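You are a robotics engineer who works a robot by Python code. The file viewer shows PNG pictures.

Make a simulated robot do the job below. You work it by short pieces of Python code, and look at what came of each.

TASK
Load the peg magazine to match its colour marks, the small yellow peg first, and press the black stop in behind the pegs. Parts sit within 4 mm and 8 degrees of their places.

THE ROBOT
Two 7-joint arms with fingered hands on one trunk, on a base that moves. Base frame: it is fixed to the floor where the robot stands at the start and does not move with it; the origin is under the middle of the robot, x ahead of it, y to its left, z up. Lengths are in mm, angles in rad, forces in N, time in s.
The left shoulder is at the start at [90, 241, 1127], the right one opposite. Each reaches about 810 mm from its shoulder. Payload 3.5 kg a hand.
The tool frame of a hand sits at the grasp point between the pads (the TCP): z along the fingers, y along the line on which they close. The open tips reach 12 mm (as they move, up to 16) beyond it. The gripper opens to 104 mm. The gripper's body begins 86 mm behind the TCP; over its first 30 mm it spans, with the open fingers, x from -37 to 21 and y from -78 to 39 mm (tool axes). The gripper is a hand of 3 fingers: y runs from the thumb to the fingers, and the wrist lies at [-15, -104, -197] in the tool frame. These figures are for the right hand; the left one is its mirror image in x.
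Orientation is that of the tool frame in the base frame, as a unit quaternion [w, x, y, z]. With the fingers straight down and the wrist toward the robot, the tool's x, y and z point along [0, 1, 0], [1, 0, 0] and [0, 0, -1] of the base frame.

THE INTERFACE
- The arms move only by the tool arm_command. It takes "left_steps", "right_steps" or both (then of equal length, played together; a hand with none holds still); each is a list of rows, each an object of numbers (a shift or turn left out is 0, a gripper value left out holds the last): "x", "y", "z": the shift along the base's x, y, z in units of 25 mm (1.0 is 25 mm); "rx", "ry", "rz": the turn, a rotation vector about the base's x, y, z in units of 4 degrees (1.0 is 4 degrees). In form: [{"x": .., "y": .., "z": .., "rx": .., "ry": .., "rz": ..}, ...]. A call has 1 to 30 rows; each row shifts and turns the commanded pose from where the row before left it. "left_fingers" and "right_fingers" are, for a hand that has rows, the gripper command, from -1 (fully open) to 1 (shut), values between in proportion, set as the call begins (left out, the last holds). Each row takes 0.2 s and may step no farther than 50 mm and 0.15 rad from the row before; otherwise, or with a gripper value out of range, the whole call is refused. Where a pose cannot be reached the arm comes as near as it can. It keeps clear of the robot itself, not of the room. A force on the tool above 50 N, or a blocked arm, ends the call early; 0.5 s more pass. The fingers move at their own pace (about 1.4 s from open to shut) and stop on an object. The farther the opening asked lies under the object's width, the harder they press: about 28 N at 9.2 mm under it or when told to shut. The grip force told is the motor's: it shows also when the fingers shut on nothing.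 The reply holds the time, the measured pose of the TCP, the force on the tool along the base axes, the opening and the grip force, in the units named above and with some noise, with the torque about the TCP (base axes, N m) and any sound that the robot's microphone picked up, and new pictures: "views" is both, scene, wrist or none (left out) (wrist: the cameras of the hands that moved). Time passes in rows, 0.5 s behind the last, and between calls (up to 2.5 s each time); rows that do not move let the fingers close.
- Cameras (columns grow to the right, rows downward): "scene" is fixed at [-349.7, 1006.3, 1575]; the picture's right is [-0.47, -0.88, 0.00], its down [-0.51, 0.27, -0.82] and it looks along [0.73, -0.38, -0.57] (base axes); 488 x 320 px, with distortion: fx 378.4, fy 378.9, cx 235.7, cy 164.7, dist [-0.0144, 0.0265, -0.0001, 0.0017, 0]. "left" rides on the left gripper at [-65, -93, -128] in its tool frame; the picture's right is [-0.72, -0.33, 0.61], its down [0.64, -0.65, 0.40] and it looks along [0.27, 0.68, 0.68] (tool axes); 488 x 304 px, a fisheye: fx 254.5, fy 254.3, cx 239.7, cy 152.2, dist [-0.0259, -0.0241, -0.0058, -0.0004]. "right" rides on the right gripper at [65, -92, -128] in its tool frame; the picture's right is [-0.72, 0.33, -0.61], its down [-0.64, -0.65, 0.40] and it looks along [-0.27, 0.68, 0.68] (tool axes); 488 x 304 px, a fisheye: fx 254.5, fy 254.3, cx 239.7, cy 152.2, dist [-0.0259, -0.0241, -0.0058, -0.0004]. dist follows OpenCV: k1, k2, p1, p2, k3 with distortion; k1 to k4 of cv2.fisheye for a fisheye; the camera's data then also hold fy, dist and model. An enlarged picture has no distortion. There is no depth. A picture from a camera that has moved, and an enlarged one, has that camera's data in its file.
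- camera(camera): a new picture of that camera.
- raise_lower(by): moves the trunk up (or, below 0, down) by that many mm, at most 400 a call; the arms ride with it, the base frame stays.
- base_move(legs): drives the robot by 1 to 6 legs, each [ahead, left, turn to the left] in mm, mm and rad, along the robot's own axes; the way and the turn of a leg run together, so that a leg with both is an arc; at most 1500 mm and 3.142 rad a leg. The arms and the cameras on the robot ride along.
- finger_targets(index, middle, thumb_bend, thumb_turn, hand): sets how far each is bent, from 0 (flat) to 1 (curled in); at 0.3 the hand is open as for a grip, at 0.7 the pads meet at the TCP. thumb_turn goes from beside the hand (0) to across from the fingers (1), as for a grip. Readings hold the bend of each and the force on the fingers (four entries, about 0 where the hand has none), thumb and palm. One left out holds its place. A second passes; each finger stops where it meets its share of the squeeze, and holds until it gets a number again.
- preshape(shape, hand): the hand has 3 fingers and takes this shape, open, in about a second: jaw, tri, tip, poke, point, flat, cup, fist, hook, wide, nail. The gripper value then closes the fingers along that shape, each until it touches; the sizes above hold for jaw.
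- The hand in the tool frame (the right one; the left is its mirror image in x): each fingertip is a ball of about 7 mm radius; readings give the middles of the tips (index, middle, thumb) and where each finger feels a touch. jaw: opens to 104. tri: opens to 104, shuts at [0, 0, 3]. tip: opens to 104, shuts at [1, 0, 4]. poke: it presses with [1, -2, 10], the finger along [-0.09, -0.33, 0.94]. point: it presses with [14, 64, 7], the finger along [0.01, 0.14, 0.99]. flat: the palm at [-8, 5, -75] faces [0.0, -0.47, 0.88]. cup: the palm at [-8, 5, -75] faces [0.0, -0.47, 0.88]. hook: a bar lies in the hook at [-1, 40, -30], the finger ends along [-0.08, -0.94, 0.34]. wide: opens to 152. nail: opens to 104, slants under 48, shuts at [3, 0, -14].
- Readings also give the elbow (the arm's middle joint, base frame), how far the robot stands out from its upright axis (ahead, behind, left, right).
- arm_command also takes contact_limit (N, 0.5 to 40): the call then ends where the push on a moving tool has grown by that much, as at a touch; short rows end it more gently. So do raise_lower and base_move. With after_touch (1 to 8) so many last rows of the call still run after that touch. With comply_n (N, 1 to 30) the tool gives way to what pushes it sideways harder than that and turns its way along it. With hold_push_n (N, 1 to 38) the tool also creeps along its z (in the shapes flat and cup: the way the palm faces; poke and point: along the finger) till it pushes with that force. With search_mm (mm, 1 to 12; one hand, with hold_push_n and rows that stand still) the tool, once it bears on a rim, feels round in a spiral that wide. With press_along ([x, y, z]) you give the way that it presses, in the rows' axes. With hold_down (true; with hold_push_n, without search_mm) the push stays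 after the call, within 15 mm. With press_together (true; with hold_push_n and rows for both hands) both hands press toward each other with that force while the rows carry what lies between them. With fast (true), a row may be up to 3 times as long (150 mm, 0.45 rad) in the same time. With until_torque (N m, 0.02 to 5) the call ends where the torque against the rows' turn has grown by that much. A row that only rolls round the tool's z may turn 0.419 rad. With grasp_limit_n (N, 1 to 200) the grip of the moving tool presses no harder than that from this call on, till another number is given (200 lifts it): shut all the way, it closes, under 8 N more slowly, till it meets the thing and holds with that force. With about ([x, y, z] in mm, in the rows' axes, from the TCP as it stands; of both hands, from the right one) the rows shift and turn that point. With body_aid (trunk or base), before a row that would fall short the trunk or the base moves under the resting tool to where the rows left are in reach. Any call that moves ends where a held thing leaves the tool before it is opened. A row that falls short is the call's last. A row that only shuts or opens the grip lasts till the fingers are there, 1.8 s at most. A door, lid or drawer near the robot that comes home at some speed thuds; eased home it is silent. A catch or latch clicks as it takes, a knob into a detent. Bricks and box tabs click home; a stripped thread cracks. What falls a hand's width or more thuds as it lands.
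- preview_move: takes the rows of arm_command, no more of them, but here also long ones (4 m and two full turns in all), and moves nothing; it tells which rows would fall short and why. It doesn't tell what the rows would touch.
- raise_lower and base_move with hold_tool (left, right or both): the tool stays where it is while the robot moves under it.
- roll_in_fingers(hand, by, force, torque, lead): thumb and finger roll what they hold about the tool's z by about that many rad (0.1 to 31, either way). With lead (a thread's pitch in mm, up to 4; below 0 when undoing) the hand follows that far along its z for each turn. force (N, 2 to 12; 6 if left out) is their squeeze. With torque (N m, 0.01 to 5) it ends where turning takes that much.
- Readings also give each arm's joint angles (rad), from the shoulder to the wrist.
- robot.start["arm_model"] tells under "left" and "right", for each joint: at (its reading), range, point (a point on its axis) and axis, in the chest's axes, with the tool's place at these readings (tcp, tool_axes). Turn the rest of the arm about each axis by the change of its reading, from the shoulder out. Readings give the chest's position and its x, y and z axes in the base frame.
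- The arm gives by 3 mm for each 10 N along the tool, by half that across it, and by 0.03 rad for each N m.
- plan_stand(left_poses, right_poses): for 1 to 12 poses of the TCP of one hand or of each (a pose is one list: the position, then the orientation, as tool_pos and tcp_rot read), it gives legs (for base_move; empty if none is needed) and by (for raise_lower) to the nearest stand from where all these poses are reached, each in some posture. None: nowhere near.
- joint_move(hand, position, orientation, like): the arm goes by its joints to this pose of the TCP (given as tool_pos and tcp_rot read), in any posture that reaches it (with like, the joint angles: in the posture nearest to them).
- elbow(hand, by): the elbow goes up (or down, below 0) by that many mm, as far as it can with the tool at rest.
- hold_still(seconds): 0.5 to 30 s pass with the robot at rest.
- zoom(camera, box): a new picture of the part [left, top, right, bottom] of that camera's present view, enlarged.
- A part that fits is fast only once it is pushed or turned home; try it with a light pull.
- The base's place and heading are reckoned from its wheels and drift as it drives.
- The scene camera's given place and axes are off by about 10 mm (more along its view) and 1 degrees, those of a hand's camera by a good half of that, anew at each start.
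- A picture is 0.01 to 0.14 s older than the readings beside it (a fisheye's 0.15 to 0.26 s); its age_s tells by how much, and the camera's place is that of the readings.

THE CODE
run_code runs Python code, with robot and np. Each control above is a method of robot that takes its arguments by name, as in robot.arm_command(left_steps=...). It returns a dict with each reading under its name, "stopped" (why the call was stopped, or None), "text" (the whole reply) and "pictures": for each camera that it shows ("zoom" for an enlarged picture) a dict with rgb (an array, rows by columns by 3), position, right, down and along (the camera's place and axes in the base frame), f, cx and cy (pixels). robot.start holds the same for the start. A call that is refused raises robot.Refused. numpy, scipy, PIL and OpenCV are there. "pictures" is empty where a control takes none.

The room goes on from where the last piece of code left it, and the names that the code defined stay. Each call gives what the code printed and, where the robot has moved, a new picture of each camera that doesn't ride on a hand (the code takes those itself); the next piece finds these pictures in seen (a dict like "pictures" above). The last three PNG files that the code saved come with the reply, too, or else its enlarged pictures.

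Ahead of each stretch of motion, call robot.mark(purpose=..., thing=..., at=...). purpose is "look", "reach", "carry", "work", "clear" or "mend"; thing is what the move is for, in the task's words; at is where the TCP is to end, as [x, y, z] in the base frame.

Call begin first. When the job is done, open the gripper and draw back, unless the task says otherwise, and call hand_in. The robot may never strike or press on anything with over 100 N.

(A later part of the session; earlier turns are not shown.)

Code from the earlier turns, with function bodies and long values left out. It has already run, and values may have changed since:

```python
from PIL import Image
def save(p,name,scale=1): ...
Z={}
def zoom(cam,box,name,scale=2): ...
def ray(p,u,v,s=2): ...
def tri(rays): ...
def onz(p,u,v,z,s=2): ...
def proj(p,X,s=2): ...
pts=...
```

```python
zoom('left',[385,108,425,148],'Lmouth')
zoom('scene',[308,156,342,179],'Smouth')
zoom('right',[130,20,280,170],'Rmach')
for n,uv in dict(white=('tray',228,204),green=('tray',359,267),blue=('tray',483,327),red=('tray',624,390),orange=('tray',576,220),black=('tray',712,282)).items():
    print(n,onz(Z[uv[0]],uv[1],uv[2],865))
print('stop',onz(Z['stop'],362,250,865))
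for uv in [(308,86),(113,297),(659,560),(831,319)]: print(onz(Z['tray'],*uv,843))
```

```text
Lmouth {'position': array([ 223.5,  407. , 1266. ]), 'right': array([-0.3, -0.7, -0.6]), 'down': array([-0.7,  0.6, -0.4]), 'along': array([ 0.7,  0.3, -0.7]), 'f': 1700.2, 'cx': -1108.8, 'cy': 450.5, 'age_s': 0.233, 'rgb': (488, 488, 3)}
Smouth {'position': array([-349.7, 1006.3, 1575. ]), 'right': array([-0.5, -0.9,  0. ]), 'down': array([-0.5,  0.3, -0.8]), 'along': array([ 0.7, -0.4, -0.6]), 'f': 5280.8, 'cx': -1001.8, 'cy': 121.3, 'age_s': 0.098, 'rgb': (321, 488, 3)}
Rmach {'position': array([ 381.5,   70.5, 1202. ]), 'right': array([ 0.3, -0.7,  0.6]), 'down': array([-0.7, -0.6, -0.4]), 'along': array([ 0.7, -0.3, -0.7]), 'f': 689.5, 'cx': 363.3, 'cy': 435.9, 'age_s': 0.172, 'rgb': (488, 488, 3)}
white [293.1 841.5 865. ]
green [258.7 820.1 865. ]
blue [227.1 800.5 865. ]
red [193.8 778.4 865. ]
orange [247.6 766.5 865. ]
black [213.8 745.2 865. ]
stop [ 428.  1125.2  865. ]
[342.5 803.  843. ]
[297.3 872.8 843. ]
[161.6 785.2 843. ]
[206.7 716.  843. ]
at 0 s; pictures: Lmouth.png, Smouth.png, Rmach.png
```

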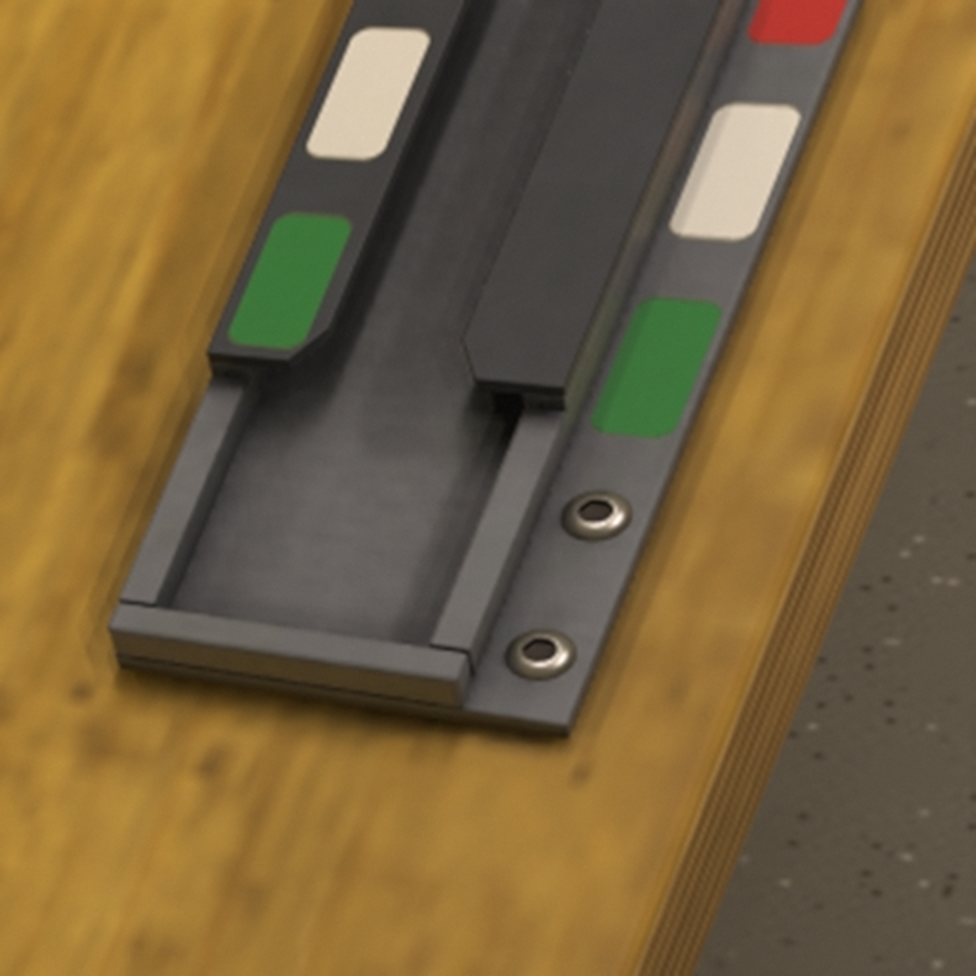

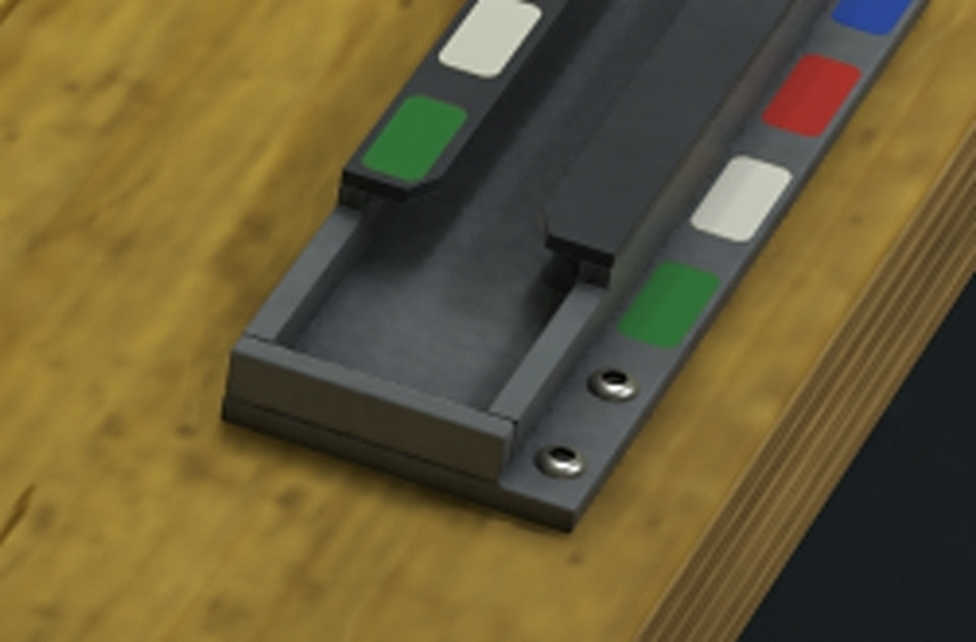

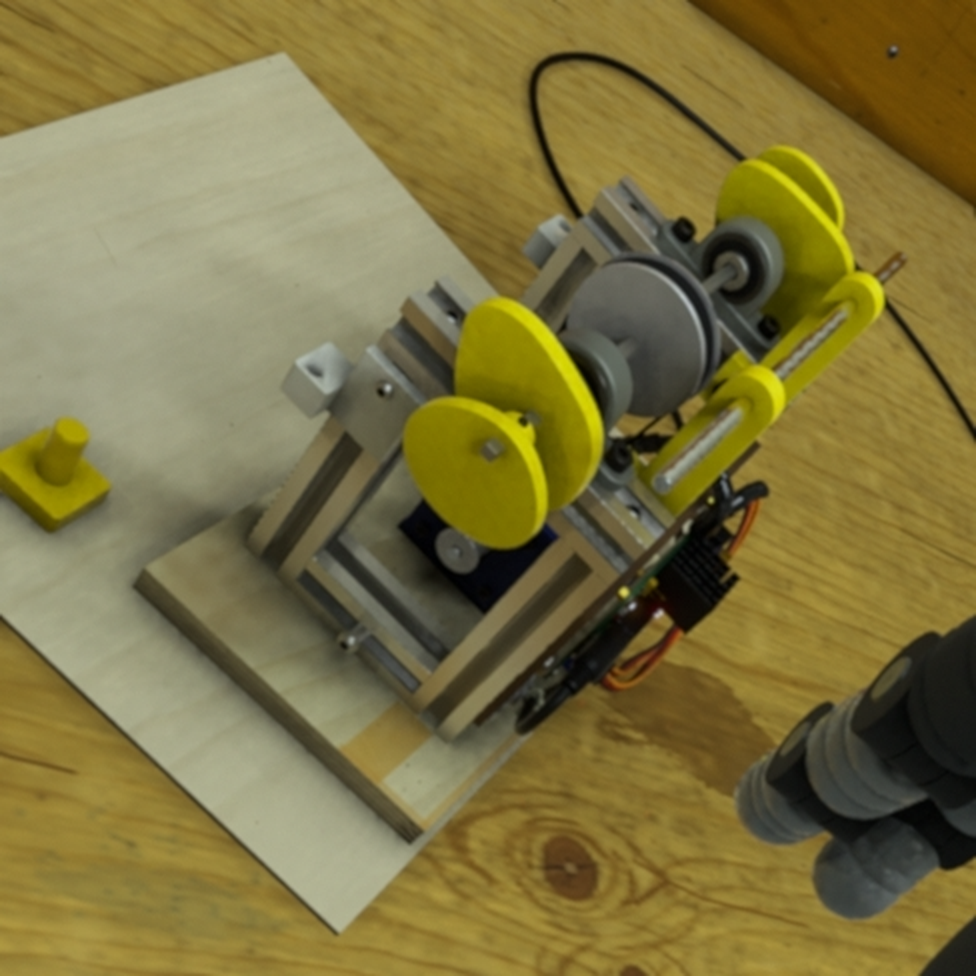

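```python
from scipy.optimize import least_squares
from scipy.spatial.transform import Rotation as Rot
np.set_printoptions(precision=2,suppress=True,linewidth=150)
pts.update({
'scr1':dict(Smouth=(614,378),Lmouth=(595,511),Rmag=(21,502)),
'scr2':dict(Smouth=(562,455),Lmouth=(539,650)),
'flc':dict(Smouth=(572,513),Lmouth=(569,724)),
'inA':dict(Smouth=(274,342),Lmouth=(158,603)),
'inB':dict(Smouth=(488,411),Lmouth=(431,645)),
'outA':dict(Smouth=(232,351),Lmouth=(109,627)),
'outB':dict(Smouth=(505,438),Lmouth=(462,677)),
'lipA':dict(Smouth=(343,170),Lmouth=(208,352),Rmag=(175,335)),
'lipA2':dict(Smouth=(407,188),Lmouth=(291,359)),
'lipB':dict(Smouth=(612,254),Lmouth=(564,388),Rmag=(87,470)),
'lipB2':dict(Smouth=(546,235),Lmouth=(475,380)),
'endA':dict(mag=(527,120),Lmag=(357,279),Rmag=(885,450)),
'endB':dict(Lmag=(524,268),Rmag=(853,557)),
'flend':dict(Lmag=(573,299),Rmag=(843,601)),
'pA':dict(yel=(393,331),Lyel=(321,587),Ryel=(492,433)),
'pB':dict(yel=(445,376),Lyel=(392,629),Ryel=(372,501)),
'pC':dict(yel=(534,353),Lyel=(497,537),Ryel=(511,633)),
'pD':dict(Lyel=(427,498),Ryel=(629,558)),
'pBb':dict(yel=(444,405),Lyel=(399,657),Ryel=(359,537)),
'pCb':dict(yel=(530,382),Lyel=(505,566),Ryel=(500,663)),
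'trayc':dict(tray=(308,86),Llow=(355,726)),
'whitetop':dict(tray=(228,204),Llow=(271,921)),
'sheetc':dict(yel=(151,548)),
'ply':dict(leftpart=(403,432),Llow=(66,905)),
'odisc':dict(leftpart=(493,229),Llow=(168,444)),
'hex':dict(leftpart=(600,258),Llow=(270,504)),
})
pts.pop('sheetc')
camof=lambda n:'L' if n[0]=='L' else 'R' if n[0]=='R' else 'S'
def corr(p,c):
    q=dict(p);R=Rot.from_rotvec(c[3:]).as_matrix()
    q['position']=p['position']+c[:3]
    for k in('right','down','along'):q[k]=R@p[k]
    return q
names=list(pts)
X0=np.array([tri([ray(Z[n],*uv) for n,uv in pts[k].items()])[0] for k in names])
def res(x):
    C=dict(L=x[:6],R=x[6:12],S=x[12:18]);X=x[18:].reshape(-1,3);r=[]
    for k,P in zip(names,X):
        for n,uv in pts[k].items(): r+=list((proj(corr(Z[n],C[camof(n)]),P)-uv)/1.5)
    for c,sp,sr in(('L',3,.006),('R',3,.006),('S',7,.012)): r+=list(C[c][:3]/sp)+list(C[c][3:]/sr)
    D=dict(zip(names,X))
    for grp in (['Ytop','Btop','Rtop','Wtop','Gtop','lipA','lipB','lipA2','lipB2'],['Ylow','Blow','Rlow','Wlow','Glow','flc','flend'],['pA','pB','pC','pD']):
        zz=np.array([D[g][2] for g in grp]); r+=list((zz-zz.mean())/0.3)
    r.append((D['hex'][2]-D['Glow'][2]+1)/1.5); r.append((D['boardc_bot'][2]-D['Glow'][2])/1.5)
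    return np.array(r)
s=least_squares(res,np.r_[np.zeros(18),X0.ravel()],x_scale='jac')
C0=dict(L=s.x[:6],R=s.x[6:12],S=s.x[12:18]);D=dict(zip(names,s.x[18:].reshape(-1,3)))
print(s.cost,{k:(v[:3],np.degrees(v[3:])) for k,v in C0.items()})
ax=D['Ytop']-D['Gtop']+D['Ylow']-D['Glow'];ax[2]=0;ax/=np.linalg.norm(ax);print(np.degrees(np.arctan2(ax[1],ax[0])))
nx=np.array([-ax[1],ax[0],0]);O=(D['inA']+D['inB'])/2
for k in names: d=D[k]-O;print(k,D[k],np.array([d@ax,d@nx,D[k][2]-D['Glow'][2]]))
for a,b in(('pA','pB'),('pB','pC'),('pC','pD'),('pD','pA')):
    d=D[b]-D[a];print(a,b,np.linalg.norm(d),np.degrees(np.arctan2(d[1],d[0])))
```

```text
23.066992195105797 {'L': (array([-2.78,  1.23, -0.91]), array([ 0.08, -0.02,  0.03])), 'R': (array([ 2.03, -0.88,  0.81]), array([ 0.08,  0.27, -0.11])), 'S': (array([ 4.09, -1.93,  0.58]), array([0.4 , 0.54, 0.02]))}
-59.057280314210914
Ytop [501.45 167.04 838.42] [145.35  12.21  12.07]
Btop [488.11 189.34 838.45] [119.36  12.24  12.1 ]
Rtop [474.81 211.68 838.42] [93.36 12.32 12.07]
Wtop [461.35 234.09 838.49] [67.22 12.3  12.14]
Gtop [447.81 256.44 838.47] [41.09 12.18 12.12]
Ylow [472.13 149.5  826.23] [145.31 -21.95  -0.13]
Blow [458.84 171.86 826.27] [119.31 -21.85  -0.08]
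Rlow [445.39 194.27 826.26] [ 93.17 -21.87  -0.09]
Wlow [432.01 216.5  826.34] [ 67.22 -21.91  -0.01]
Glow [418.64 238.8  826.35] [ 41.22 -21.92   0.  ]
pegtop [685.7  184.7  854.25] [224.94 179.33  27.9 ]
boardc_top [677.96 145.82 836.06] [254.3  152.7    9.71]
boardc_bot [677.55 146.03 825.9 ] [253.91 152.45  -0.45]
scr1 [408.76 255.53 827.61] [ 21.79 -21.79   1.26]
scr2 [399.48 270.91 827.68] [  3.83 -21.83   1.33]
flc [391.59 275.1  825.94] [ -3.82 -26.45  -0.41]
inA [427.86 292.12 833.15] [ 0.23 13.41  6.8 ]
inB [404.62 278.72 833.48] [ -0.23 -13.41   7.13]
outA [429.16 297.39 832.83] [-3.62 17.23  6.48]
outB [400.1  279.41 832.63] [ -3.14 -16.94   6.28]
lipA [447.1  267.66 838.2 ] [31.1  17.33 11.84]
lipA2 [440.04 263.4  838.4 ] [31.12  9.09 12.05]
lipB [417.83 250.16 838.2 ] [ 31.06 -16.76  11.85]
lipB2 [424.6  254.59 838.3 ] [30.74 -8.68 11.95]
endA [514.73 155.3  837.57] [162.24  17.57  11.22]
endB [485.12 138.06 838.11] [161.8  -16.7   11.76]
flend [477.   133.09 826.06] [161.89 -26.21  -0.29]
pA [698.59 196.56 833.5 ] [221.4  196.48   7.15]
pB [674.54 197.75 833.43] [208.01 176.46   7.08]
pC [672.63 172.99 833.64] [228.26 162.09   7.29]
pD [697.   171.48 833.65] [242.08 182.22   7.3 ]
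pBb [674.85 197.7  825.  ] [208.21 176.7   -1.35]
pCb [673.4  172.89 825.37] [228.74 162.7   -0.98]
trayc [344.47 804.96 830.06] [-482.51  205.58    3.71]
whitetop [293.27 844.32 855.56] [-542.58  181.91   29.21]
ply [ 345.64 1000.64  834.78] [-649.73  307.2     8.43]
odisc [518.24 895.33 829.82] [-470.66  401.08    3.47]
hex [453.25 831.73 825.9 ] [-449.53  312.64   -0.45]
pA pB 24.08182193920918 177.15889887170385
pB pC 24.831897324239907 -94.41479546450108
pC pD 24.41490248644112 -3.546607884675875
pD pA 25.125226591723543 86.35930555994756
at 0 s; pictures: none, as the robot has not moved
```

```python
S=lambda n:corr(Z[n],C0[camof(n)])
zoom('scene',[34,248,62,272],'Sstop')
zoom('scene',[270,50,350,135],'Smach')
zoom('scene',[160,238,236,290],'Stray')
def quat(yaw_deg):
    a=np.radians(yaw_deg)
    R=Rot.from_rotvec([0,0,a]).as_matrix()@np.array([[0,1,0],[1,0,0],[0,0,-1]]).T
    x,y,z,w=Rot.from_matrix(R).as_quat();return [w,x,y,z]
P=lambda x,y,z,a:[x,y,z]+quat(a)
for n,uv in dict(white=('tray',228,204),green=('tray',359,267),blue=('tray',483,327),red=('tray',624,390)).items():
    print(n,onz(S(uv[0]),uv[1],uv[2],855.5))
print('stop',onz(S('stop'),362,250,853))
base=[P(686,185,852,-3.6),P(424,272,852,31),P(491,161,852,31),P(293,844,852,32),P(194,781,852,32)]
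print(robot.plan_stand(left_poses=base)['text'])
for a in (-10,35,80):
    print(a,robot.plan_stand(left_poses=[P(424,272,852,31),P(430,1128,850,a)])['text'])
    print(a,robot.plan_stand(left_poses=base+[P(430,1128,850,a)])['text'])
```

```text
Sstop {'position': array([-349.7, 1006.3, 1575. ]), 'right': array([-0.47, -0.88,  0.  ]), 'down': array([-0.51,  0.27, -0.82]), 'along': array([ 0.73, -0.38, -0.57]), 'f': 5042.4, 'cx': 2756.6, 'cy': -1112.6, 'age_s': 0.098, 'rgb': (321, 488, 3)}
Smach {'position': array([-349.7, 1006.3, 1575. ]), 'right': array([-0.47, -0.88,  0.  ]), 'down': array([-0.51,  0.27, -0.82]), 'along': array([ 0.73, -0.38, -0.57]), 'f': 1429.3, 'cx': -36.7, 'cy': 432.8, 'age_s': 0.098, 'rgb': (321, 488, 3)}
Stray {'position': array([-349.7, 1006.3, 1575. ]), 'right': array([-0.47, -0.88,  0.  ]), 'down': array([-0.51,  0.27, -0.82]), 'along': array([ 0.73, -0.38, -0.57]), 'f': 2327.2, 'cx': 476.7, 'cy': -450.3, 'age_s': 0.098, 'rgb': (321, 488, 3)}
white [293.04 844.22 855.5 ]
green [258.62 822.61 855.5 ]
blue [227.03 802.89 855.5 ]
red [193.77 780.6  855.5 ]
stop [ 431.88 1129.62  853.  ]
legs: [[75.0, 150.0, 0.0]]
by: 0.0
-10 legs: [[75.0, 450.0, 0.0], [0.0, 0.0, -0.262]]
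by: 0.0
-10 legs: None
by: None
35 legs: [[75.0, 450.0, 0.0], [0.0, 0.0, -0.262]]
by: 0.0
35 legs: [[0.0, 525.0, 0.0], [0.0, 0.0, -1.047]]
by: -100.0
80 legs: [[75.0, 375.0, 0.0]]
by: 0.0
80 legs: [[0.0, 375.0, 0.0], [0.0, 0.0, -0.524]]
by: 0.0
at 0 s; pictures: scene, Sstop.png, Smach.png, Stray.png
```

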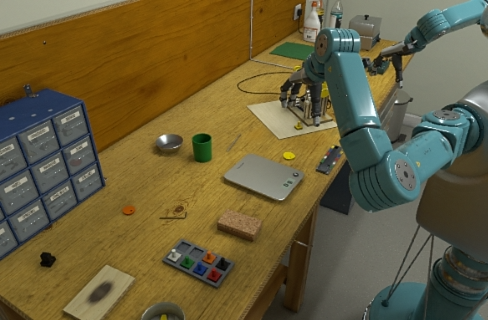

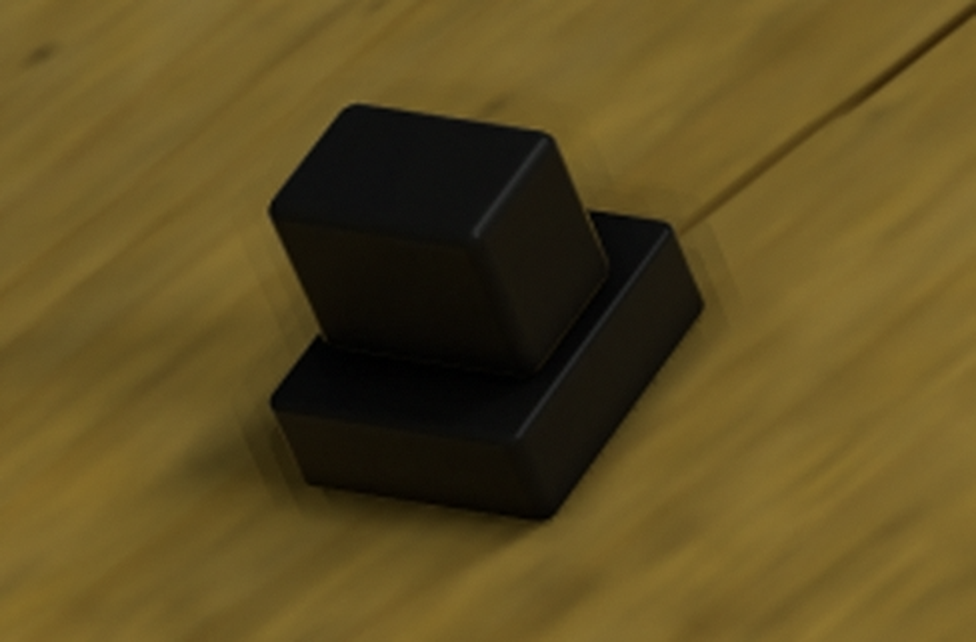

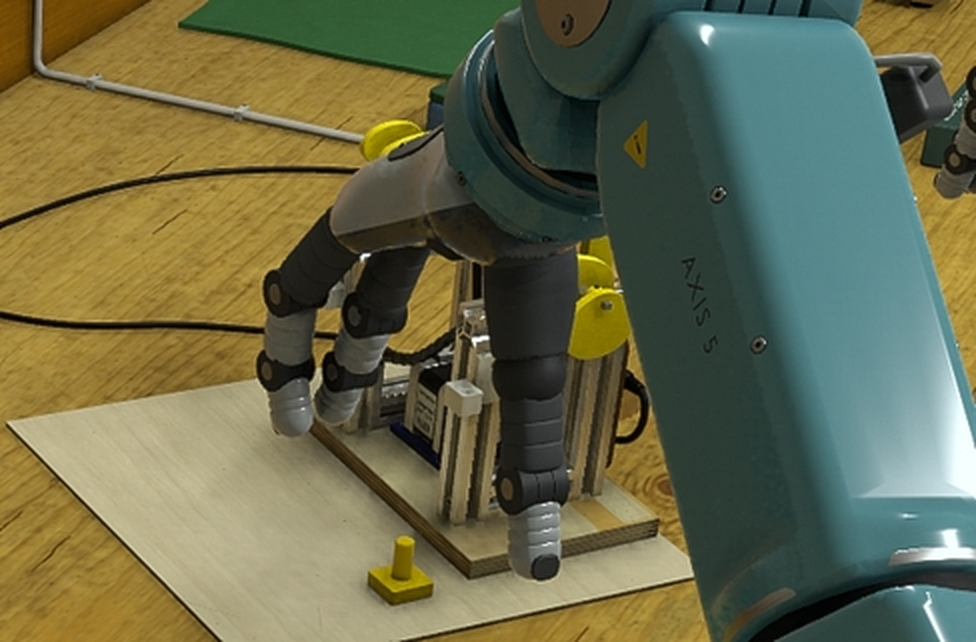

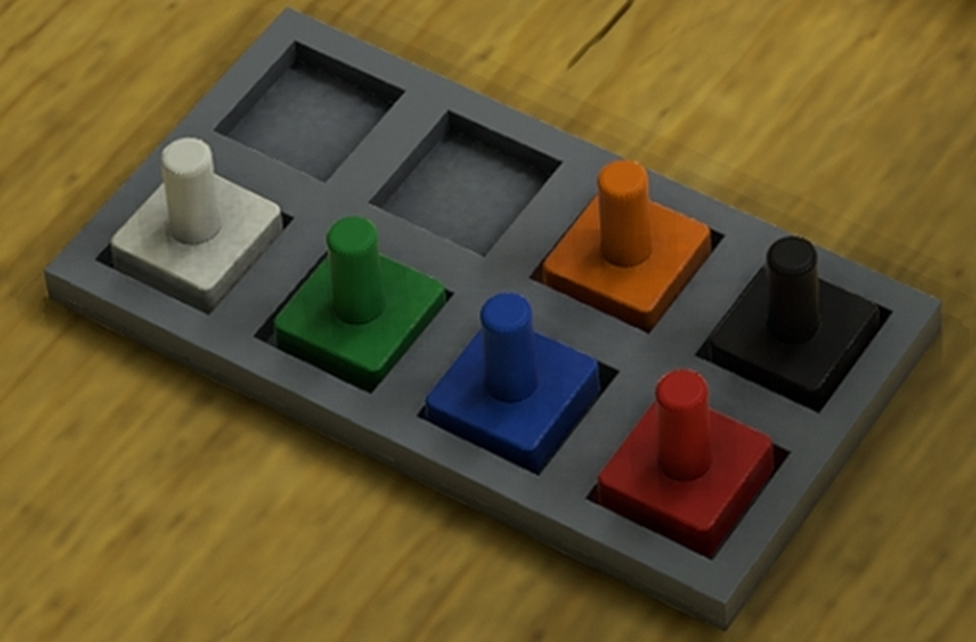

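```python
p=S('Sstop');zt=824.5
bot=[onz(p,*uv,zt) for uv in[(308,484),(552,521),(705,306)]]
print(bot)
def height(p,uvb,uvt,zb):
    B=onz(p,*uvb,zb);o,d=ray(p,*uvt);t=((B-o)[:2]@d[:2])/(d[:2]@d[:2]);return (o+d*t)[2]-zb
h=height(p,(552,521),(518,442),zt);print(h,height(p,(705,306),(671,222),zt))
top=[onz(p,*uv,zt+h) for uv in[(268,405),(518,443),(672,221)]]
def seg(a,b):d=b-a;return round(np.linalg.norm(d),1),round(np.degrees(np.arctan2(d[1],d[0])),1)
print(seg(top[0],top[1]),seg(top[1],top[2]),(top[0]+top[2])/2)
hk=height(p,(535,376),(476,241),zt+h);print(hk)
k=[onz(p,*uv,zt+h+hk) for uv in[(267,209),(476,242),(553,131),(346,101)]]
print([seg(k[i],k[(i+1)%4]) for i in range(4)],np.mean(k,0))
print('bracket',tri([ray(S('Smach'),462,388),ray(S('Rmach'),316,370)]))
print('camaxle',tri([ray(S('Smach'),606,305),ray(S('Rmach'),489,450)]))
print('post',onz(S('Rmach'),250,540,836),onz(S('Rmach'),285,578,836))
def rows(p0,a0,p1,a1,n=1):
    d=(np.array(p1)-p0)/25/n
    return [dict(x=d[0],y=d[1],z=d[2],rz=(a1-a0)/4/n)]*n
p0=np.array([316.9,471.8,1136.9])
way=[((686,185,900),-3.6),((686,185,850),-3.6),((686,185,900),-3.6),((424,272,880),31),((424,272,850),31),((491,161,850),31),((491,161,900),31),((227,803,900),32),((227,803,850),32),((194,781,850),32),((293,844,850),32),((259,823,850),32)]
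st=[];a0=0
for p1,a1 in way: st+=rows(p0,a0,p1,a1);p0=np.array(p1);a0=a1
print(robot.preview_move(left_steps=st)['text'])
```

```text
[array([ 426.78, 1147.14,  824.5 ]), array([ 411.56, 1127.5 ,  824.5 ]), array([ 431.97, 1111.82,  824.5 ])]
11.078790198157208 11.795484525281381
(np.float64(25.3), np.float64(-127.9)) (np.float64(26.5), np.float64(-36.3)) [ 429.91 1129.59  835.58]
18.677515710650027
[(np.float64(21.2), np.float64(-128.4)), (np.float64(13.3), np.float64(-35.5)), (np.float64(21.0), np.float64(52.3)), (np.float64(13.0), np.float64(143.9))] [ 430.87 1129.68  854.26]
bracket (array([707.43, 140.48, 920.18]), [1.2, 1.2])
camaxle (array([669.4 ,  87.56, 971.32]), [0.1, 0.1])
post [716.   131.66 836.  ] [713.35 115.41 836.  ]
every row is in reach
left fingertips at the last pose, as now bent (base frame): [[310.0, 848.0, 847.0], [302.0, 863.0, 846.0], [208.0, 791.0, 848.0]]
at 0 s; pictures: scene
```

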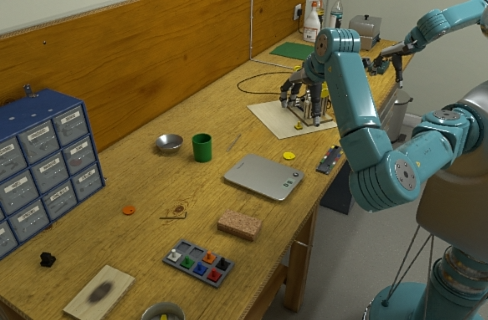

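```python
from PIL import ImageDraw
def toolR(q): return Rot.from_quat([q[1],q[2],q[3],q[0]]).as_matrix()
st0=robot.start
def tips_world(r,h='left'):
    return np.array(r[h+'_tool_pos'])+np.array(r[h+'_fingertips'])@toolR(r[h+'_tcp_rot']).T
def ball(dr,p,c,rad,col='red',s=2):
    d=c-p['position'];L=np.linalg.norm(d);d/=L
    a=np.cross(d,[0,0,1.]);a/=np.linalg.norm(a);b=np.cross(d,a)
    for t in np.linspace(0,2*np.pi,48):
        uv=proj(p,c+rad*(a*np.cos(t)+b*np.sin(t)),s);dr.ellipse([uv[0]-1.5,uv[1]-1.5,uv[0]+1.5,uv[1]+1.5],fill=col)
def img(p,s=2): im=Image.fromarray(p['rgb']);return im.resize((im.width*s,im.height*s),Image.LANCZOS)
for n,box in(('Lth',[235,235,305,304]),('Lfi',[170,105,240,175])):
    p=zoom('left',box,n);im=img(p);dr=ImageDraw.Draw(im)
    for c in tips_world(st0): ball(dr,p,c,7,'red');ball(dr,S(n),c,7,'lime')
    im.save(n+'.png')
p=Z['Smach'];im=img(p);dr=ImageDraw.Draw(im)
for c in list(tips_world(st0))+list(tips_world(st0,'right')): ball(dr,p,c,7,'red');ball(dr,S('Smach'),c,7,'lime')
im.save('o.png')
print(robot.camera(camera='left').keys())
```

```text
Lth {'position': array([ 223.5,  407. , 1266. ]), 'right': array([-0.33, -0.72, -0.61]), 'down': array([-0.65,  0.64, -0.4 ]), 'along': array([ 0.68,  0.27, -0.68]), 'f': 1302.2, 'cx': 58.0, 'cy': -441.7, 'age_s': 0.233, 'rgb': (488, 488, 3)}
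Lfi {'position': array([ 223.5,  407. , 1266. ]), 'right': array([-0.33, -0.72, -0.61]), 'down': array([-0.65,  0.64, -0.4 ]), 'along': array([ 0.68,  0.27, -0.68]), 'f': 1703.4, 'cx': 486.0, 'cy': 329.6, 'age_s': 0.233, 'rgb': (488, 488, 3)}
dict_keys(['stopped', 'text', 'taken', 'pictures'])
at 0 s; pictures: Lth.png, Lfi.png, o.png
```

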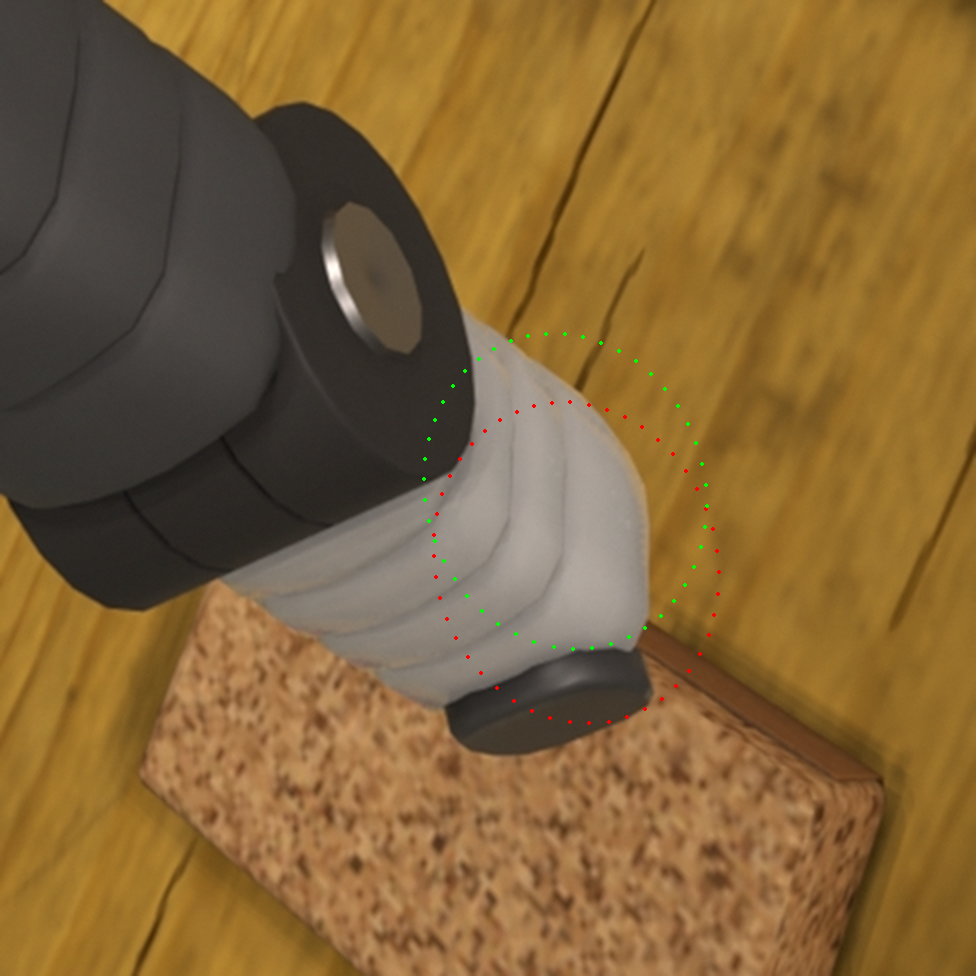

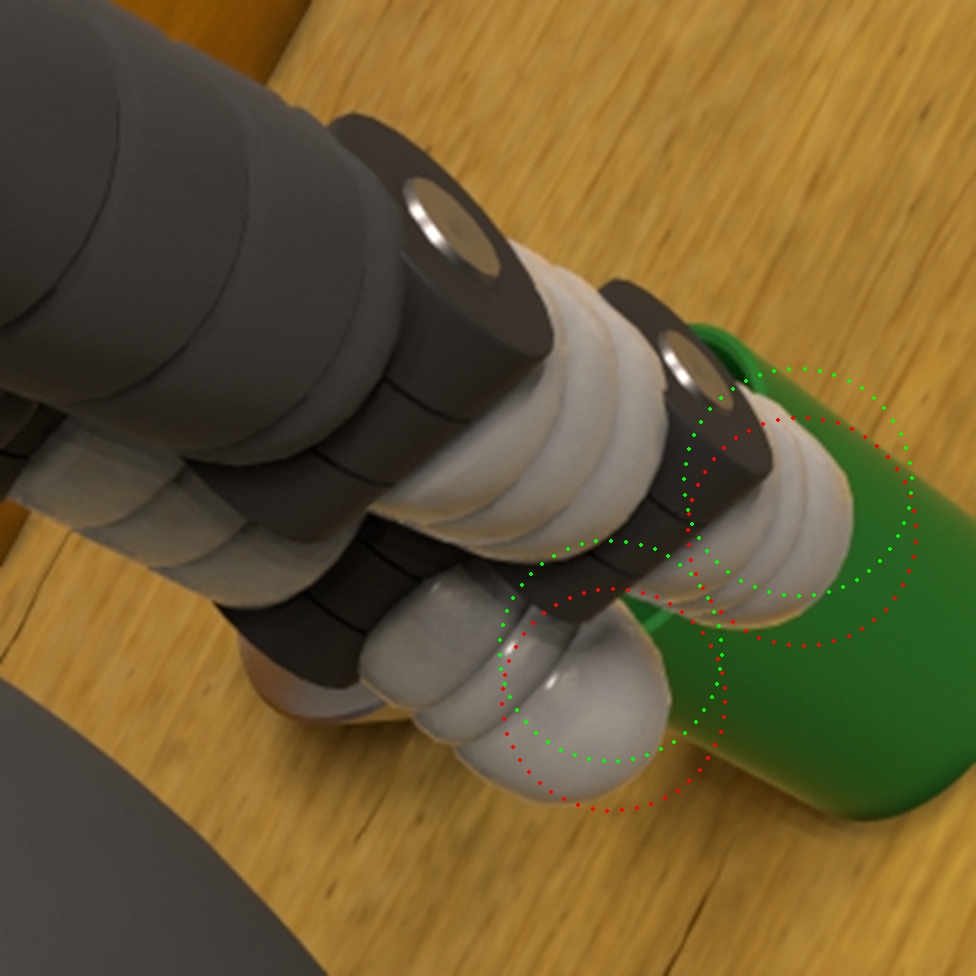

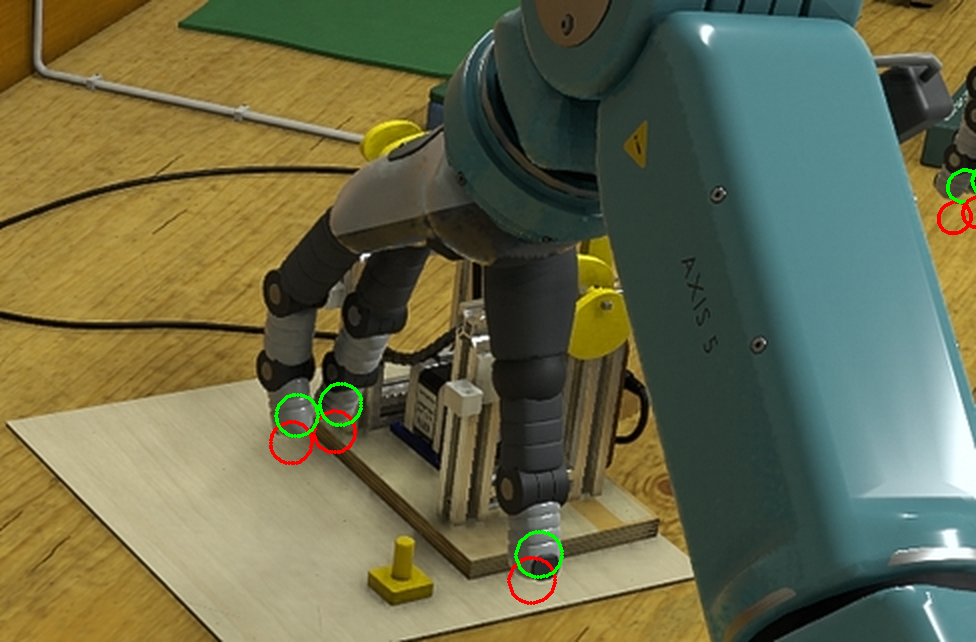

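```python
shot={n:camof(n)+'0' for n in Z}     # picture -> robot pose it was taken at
def axes(p): 
    A=np.array([p['right'],p['down'],p['along']]).T
    u,_,vt=np.linalg.svd(A);return u@vt
def corr2(p,c,e=None):
    A=axes(p);q=dict(p);pos=p['position']+A@c[:3];A=A@Rot.from_rotvec(c[3:6]).as_matrix()
    if e is not None: pos=pos+e[:3];A=Rot.from_rotvec(e[3:]).as_matrix()@A
    q['position']=pos;q['right'],q['down'],q['along']=A.T;return q
tw=tips_world(st0);twr=tips_world(st0,'right')
sil=[('Lfi',tw[1],[(670,700),(655,755),(620,786),(560,803),(500,789),(657,650)]),
     ('Lfi',tw[0],[(853,515),(843,566),(800,613),(740,629),(835,455)]),
     ('Lth',tw[2],[(648,540),(640,480),(612,425),(642,620),(400,686)]),
     ('Smach',tw[0],[(270,416),(291,436),(312,417),(277,431)]),
     ('Smach',tw[1],[(314,406),(333,426),(350,418)]),
     ('Smach',tw[2],[(509,556),(534,580),(560,556),(517,573)]),
     ('Rmach',twr[0],[(735,795),(748,828),(785,843)]),
     ('Rmach',twr[1],[(813,875),(826,905),(857,918),(890,905)]),
    ]
flat=[['Ytop','Btop','Rtop','Wtop','Gtop','lipA','lipB','lipA2','lipB2'],['Ylow','Blow','Rlow','Wlow','Glow'],['pA','pB','pC','pD']]
from scipy.sparse import lil_matrix
CAL=dict(L=np.zeros(6),R=np.zeros(6),S=np.zeros(6));E={}
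def Cp(n,useE=True): return corr2(Z[n],CAL[camof(n)],E.get(shot[n]) if useE else None)
def bundle(verbose=True,sp=0.35,sr=0.0012):
    global CAL,E,D
    names=[k for k in pts if len(pts[k])>1]
    shots=sorted({shot[n] for k in names for n in pts[k] if camof(n)!='S'})
    X0=np.array([tri([ray(Cp(n),*uv) for n,uv in pts[k].items()])[0] for k in names])
    used=sorted({n for k in names for n in pts[k]}|{s_[0] for s_ in sil})
    ns=len(shots)
    def unpack(x): return dict(L=x[:6],R=x[6:12],S=x[12:18]),dict(zip(shots,x[18:18+6*ns].reshape(-1,6))),dict(zip(names,x[18+6*ns:].reshape(-1,3)))
    def res(x,lab=None):
        C,Ee,Dd=unpack(x);r=[]
        Q={n:corr2(Z[n],C[camof(n)],Ee.get(shot[n])) for n in used}
        for k in names:
            for n,uv in pts[k].items():
                e=(proj(Q[n],Dd[k])-uv)/2.0;r+=list(e)
                if lab is not None and np.abs(e).max()>2: lab.append((k,n,e*2))
        for n,c,uvs in sil:
            q=corr2(Z[n],C[camof(n)]) if camof(n)!='S' else Q[n]
            for uv in uvs:
                o,d=ray(q,*uv);e=(np.linalg.norm(np.cross(c-o,d))-7)/0.8;r.append(e)
                if lab is not None and abs(e)>1.2: lab.append((n,uv,e*.8))
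        for c,a,b in(('L',3,.006),('R',3,.006),('S',7,.012)): r+=list(C[c][:3]/a)+list(C[c][3:]/b)
        for e in Ee.values(): r+=list(e[:3]/sp)+list(e[3:]/sr)
        for g in flat:
            zz=np.array([Dd[k][2] for k in g if k in Dd]); r+=list((zz-zz.mean())/0.3)
        return np.array(r)
    x0=np.r_[CAL['L'],CAL['R'],CAL['S'],np.concatenate([E.get(s_,np.zeros(6)) for s_ in shots]),X0.ravel()]
    s=least_squares(res,x0,x_scale='jac',loss='soft_l1',f_scale=2,max_nfev=25)
    CAL,E,D=unpack(s.x);lab=[];res(s.x,lab)
    cov=np.linalg.inv(s.jac.T@s.jac);sd=np.sqrt(np.diag(cov))
    if verbose:
        print('cost',s.cost,'n',len(s.fun))
        for i,k in enumerate('LRS'): print(k,CAL[k][:3],np.degrees(CAL[k][3:]),'+-',sd[6*i:6*i+3],np.degrees(sd[6*i+3:6*i+6]))
        for k,e in E.items(): print(k,e[:3],np.degrees(e[3:]))
        for l in lab: print(l)
bundle()
for k in('pegtop','pA','pB','pC','pD','pBb','inA','inB','Glow','Ylow','Gtop','Ytop','whitetop','hex'):print(k,D[k])
```

```text
cost 154.58033538943351 n 278
L [ 3.54  1.57 -0.41] [0.29 0.04 0.25] +- [0.75 0.8  1.02] [0.2  0.2  0.15]
R [2.97 3.67 0.59] [-0.38 -0.05  0.48] +- [1.07 0.98 1.63] [0.24 0.25 0.19]
S [-3.38 -4.75  9.68] [-0.62  0.29  0.31] +- [2.47 2.4  4.6 ] [0.16 0.17 0.22]
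L0 [ 0.02 -0.05  0.1 ] [ 0.   -0.02 -0.02]
R0 [0.07 0.05 0.05] [ 0.02 -0.01 -0.01]
('Lth', (400, 686), np.float64(1.53198158904042))
('Smach', (270, 416), np.float64(14.186513562566105))
('Smach', (291, 436), np.float64(9.74105196001118))
('Smach', (277, 431), np.float64(13.131027326525572))
('Smach', (314, 406), np.float64(2.562585803013409))
('Smach', (333, 426), np.float64(8.210679035042572))
('Smach', (350, 418), np.float64(13.66405093310502))
('Smach', (560, 556), np.float64(1.0829701755091836))
('Rmach', (785, 843), np.float64(-1.1445234597494967))
pegtop [683.09 179.22 855.6 ]
pA [696.   190.97 835.01]
pB [672.03 192.35 834.95]
pC [669.95 167.69 835.09]
pD [694.24 166.   835.1 ]
pBb [672.35 192.3  826.54]
inA [427.12 288.09 834.26]
inB [403.86 274.94 834.61]
Glow [417.44 235.16 827.78]
Ylow [470.   145.89 827.73]
Gtop [446.63 252.51 839.69]
Ytop [499.4  163.05 839.65]
whitetop [297.52 839.32 855.58]
hex [456.68 825.39 826.52]
at 0 s; pictures: none, as the robot has not moved
```

```python
sil[3]=('Smach',tw[1],sil[3][2]);sil[4]=('Smach',tw[0],sil[4][2])
sil[2]=('Lth',tw[2],[(648,540),(640,480),(612,425),(642,620)])
bundle()
for k in('pegtop','pA','pB','pC','pD','pBb','inA','inB','Glow','Ylow','Gtop','Ytop','whitetop','hex'):print(k,D[k])
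```

```text
cost 18.98499357074172 n 277
L [ 3.12  0.84 -0.94] [0.04 0.14 0.23] +- [0.72 0.74 1.01] [0.18 0.19 0.15]
R [3.07 3.51 1.81] [-0.47 -0.05  0.26] +- [1.06 0.99 1.6 ] [0.24 0.25 0.18]
S [-3.72 -5.87  3.86] [-0.82  0.25  0.11] +- [2.5  2.3  3.75] [0.15 0.16 0.21]
L0 [-0.03 -0.01  0.01] [ 0. -0. -0.]
R0 [0.06 0.02 0.03] [ 0.01  0.   -0.01]
('Smach', (560, 556), np.float64(0.9865080555757189))
('Rmach', (785, 843), np.float64(-1.0046900844968345))
pegtop [684.71 178.92 851.93]
pA [697.64 190.71 831.13]
pB [673.56 192.04 831.11]
pC [671.54 167.25 831.27]
pD [695.96 165.61 831.24]
pBb [673.86 191.98 822.65]
inA [427.01 287.64 831.35]
inB [403.65 274.34 831.8 ]
Glow [417.39 234.36 824.91]
Ylow [470.35 144.85 824.86]
Gtop [446.73 251.9  836.78]
Ytop [499.89 162.2  836.75]
whitetop [295.05 841.93 853.39]
hex [455.13 828.33 823.55]
at 0 s; pictures: none, as the robot has not moved
```

```python
last=st0
def pose(r=None):
    r=r or last;return np.array(r['left_tool_pos'],float),toolR(r['left_tcp_rot'])
def Ryaw(a): return toolR(quat(a))
def yawof(R): return np.degrees(np.arctan2(R[1,1],R[0,1]))
def path_rows(way,R1,step=38,nmin=3,start=None,rot_span=(0,1),cut=0.5):
    p0,R0=start or pose()
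    W=[p0]+[np.array(w,float) for w in way]
    for _ in range(4):   # round the corners
        if len(W)<3: break
        N=[W[0]]
        for i in range(len(W)-1):
            a,b=W[i],W[i+1]
            if i>0: N.append(a+(b-a)*0.25)
            if i<len(W)-2: N.append(a+(b-a)*0.75)
        W=N+[W[-1]]
    W=np.array(W);L=np.r_[0,np.cumsum(np.linalg.norm(np.diff(W,axis=0),axis=1))]
    rv=Rot.from_matrix(R1@R0.T).as_rotvec()
    n=max(nmin,int(np.ceil(max(L[-1]/step,np.linalg.norm(rv)/0.11/(rot_span[1]-rot_span[0]))))+2) if L[-1]>25 or np.linalg.norm(rv)>0.1 else nmin
    w=np.minimum(1,np.minimum((np.arange(n)+0.6)/2.6,(n-np.arange(n)-0.5)/2.8));u=np.r_[0,np.cumsum(w)]/w.sum()
    Pp=np.array([np.interp(u*L[-1],L,W[:,i]) for i in range(3)]).T
    ur=np.clip((u-rot_span[0])/(rot_span[1]-rot_span[0]),0,1)
    out=[]
    for i in range(n):
        d=(Pp[i+1]-Pp[i])/25;rr=np.degrees(rv)*(ur[i+1]-ur[i])/4
        out.append(dict(x=float(d[0]),y=float(d[1]),z=float(d[2]),rx=float(rr[0]),ry=float(rr[1]),rz=float(rr[2])))
    return out
def gv(w): return 1-2*w/104
def show(r):
    p,R=pose(r);print('stop:',r['stopped'],'| t',r['t'],'pos',p,'yaw %.2f'%yawof(R),'z axis',np.round(R[:,2],4).tolist(),'F',r['left_contact_force'],'T',r['left_ft_torque'],'w',r['left_grip_width'],'gf',r['left_grip_force'],'\n tips',r['left_fingertips'],r['left_finger forces'],'base',r['robot x, y, heading'])
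    for l in r['text'].split('\n'):
        if any(k in l.lower() for k in('sound','short','click','thud','touch')): print('  ',l)
nshot=0
def cmd(rows,**kw):
    global last,nshot
    last=robot.arm_command(left_steps=rows,**kw);nshot+=1;show(last);return last
rw=path_rows([(560,280,990),(684.7,178,935),(684.7,178,886)],Ryaw(-3.5))
print(len(rw),robot.preview_move(left_steps=rw)['text'])
robot.mark(purpose='reach',thing='small yellow peg',at=[684.7,178,886])
r=cmd(rw,left_fingers=gv(30),views='wrist')
print(r['text']);save(r['pictures']['left'],'l.png',2)
```

```text
17 every row is in reach
left fingertips at the last pose, as now bent (base frame): [[741.0, 168.0, 883.0], [743.0, 185.0, 882.0], [625.0, 181.0, 884.0]]
stop: None | t 3.8 pos [685.3 176.8 886.4] yaw -3.73 z axis [-0.0029, -0.0027, -1.0] F [-1.6, -0.2, 1.0] T [-0.02, 0.03, 0.04] w 31.2 gf 0.1 
 tips [[-5.8, 22.3, 4.1], [11.7, 21.4, 3.8], [-0.3, -23.6, 2.8]] [0.1, 0.0, 0.1, 0.0, 0.0, 0.0] base [2.1, 3.1, 0.003]
t: 3.8
left_tool_pos: [685.3, 176.8, 886.4]
left_tcp_rot: [0.0, 0.73, 0.684, -0.002]
left_contact_force: [-1.6, -0.2, 1.0]
left_ft_torque: [-0.02, 0.03, 0.04]
left_grip_width: 31.2
left_grip_force: 0.1
left_shape: jaw
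left_bend: [0.59, 0.59, 0.58, 1.0]
left_finger forces: [0.1, 0.0, 0.1, 0.0, 0.0, 0.0]
left_fingertips: [[-5.8, 22.3, 4.1], [11.7, 21.4, 3.8], [-0.3, -23.6, 2.8]]
left_joint angles: [1.414, 0.49, -1.11, 1.311, 0.801, -1.241, 0.675]
left_elbow: [352.2, 360.1, 1041.7]
right_tool_pos: [474.2, 3.7, 1072.3]
right_tcp_rot: [0.0, 0.707, 0.707, 0.0]
right_contact_force: [-0.4, -0.4, -0.1]
right_ft_torque: [-0.01, -0.03, -0.02]
right_grip_width: 103.4
right_grip_force: 0.1
right_shape: jaw
right_bend: [0.3, 0.3, 0.3, 0.97]
right_finger forces: [0.1, 0.0, 0.0, 0.1, 0.1, 0.1]
right_fingertips: [[6.0, 57.1, 3.6], [-11.3, 59.1, 4.8], [-0.5, -59.3, 1.9]]
right_joint angles: [2.332, 0.257, -1.663, 1.881, -1.681, 1.487, -1.508]
right_elbow: [344.2, -290.2, 1283.0]
left joints allow a turn about the tool's z of: [1.047, -1.396]
trunk travel left (down, up): [-225.0, 529.0]
robot x, y, heading: [2.1, 3.1, 0.003]
stands out: [745.0, 240.0, 437.0, 342.0]
chest position: [70.1, 1.5, 1130.8]
chest axes: [[0.9807, 0.0, -0.1953], [0.0, 1.0, 0.0], [0.1953, 0.0, 0.9807]]
at 4 s; pictures: scene, l.png
```

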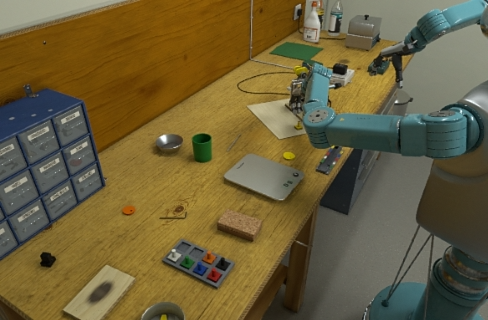

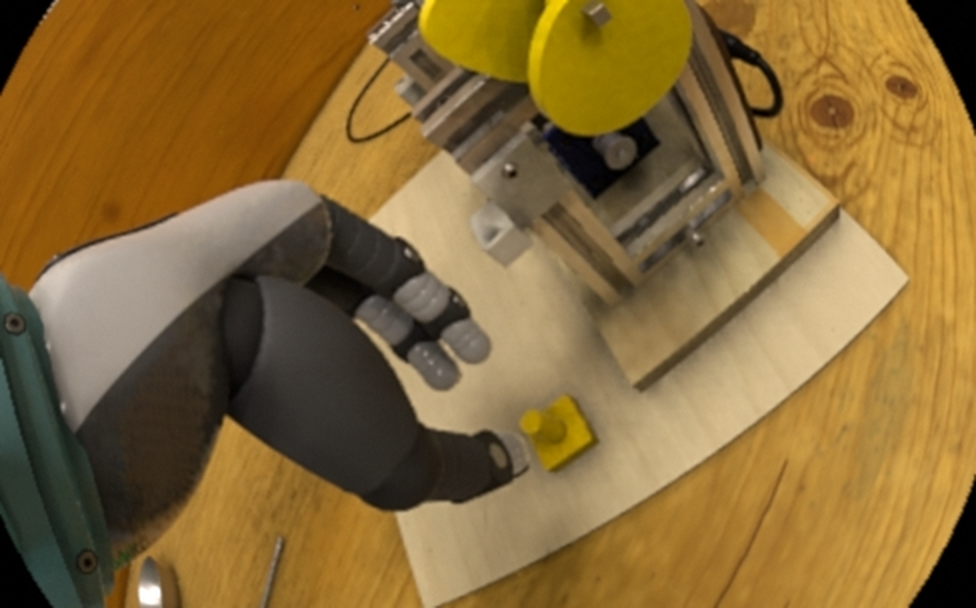

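```python
RD={}
def zm(cam,box,name,scale=2):
    r=robot.zoom(camera=cam,box=box); p=r['pictures']['zoom']; save(p,name+'.png',scale); Z[name]=p
    shot[name]=camof(name)+(str(nshot) if camof(name)=='L' else '0');RD[name]=last
    print(name,p['position'],p['f'],p['age_s']);return p
zm('left',[250,182,330,242],'L1peg')
zm('left',[195,150,275,240],'L1fi')
zm('scene',[280,100,325,138],'S1peg')
for k in('pegtop','pA','pB','pC','pD','boardc_top'):print(k,proj(Cp('L1peg'),D[k]))
print(r['pictures']['left']['position'])
```

```text
L1peg [ 588.4  119.  1014.1] 1390.6 0.253
L1fi [ 588.4  119.  1014.1] 1304.1 0.253
S1peg [-349.7 1006.3 1575. ] 3205.8 0.084
pegtop [146.71 458.03]
pA [111.13 487.04]
pB [242.62 760.32]
pC [511.95 569.44]
pD [356.15 296.34]
boardc_top [751.76 253.46]
[ 588.4  119.  1014.1]
at 4 s; pictures: L1peg.png, L1fi.png, S1peg.png
```

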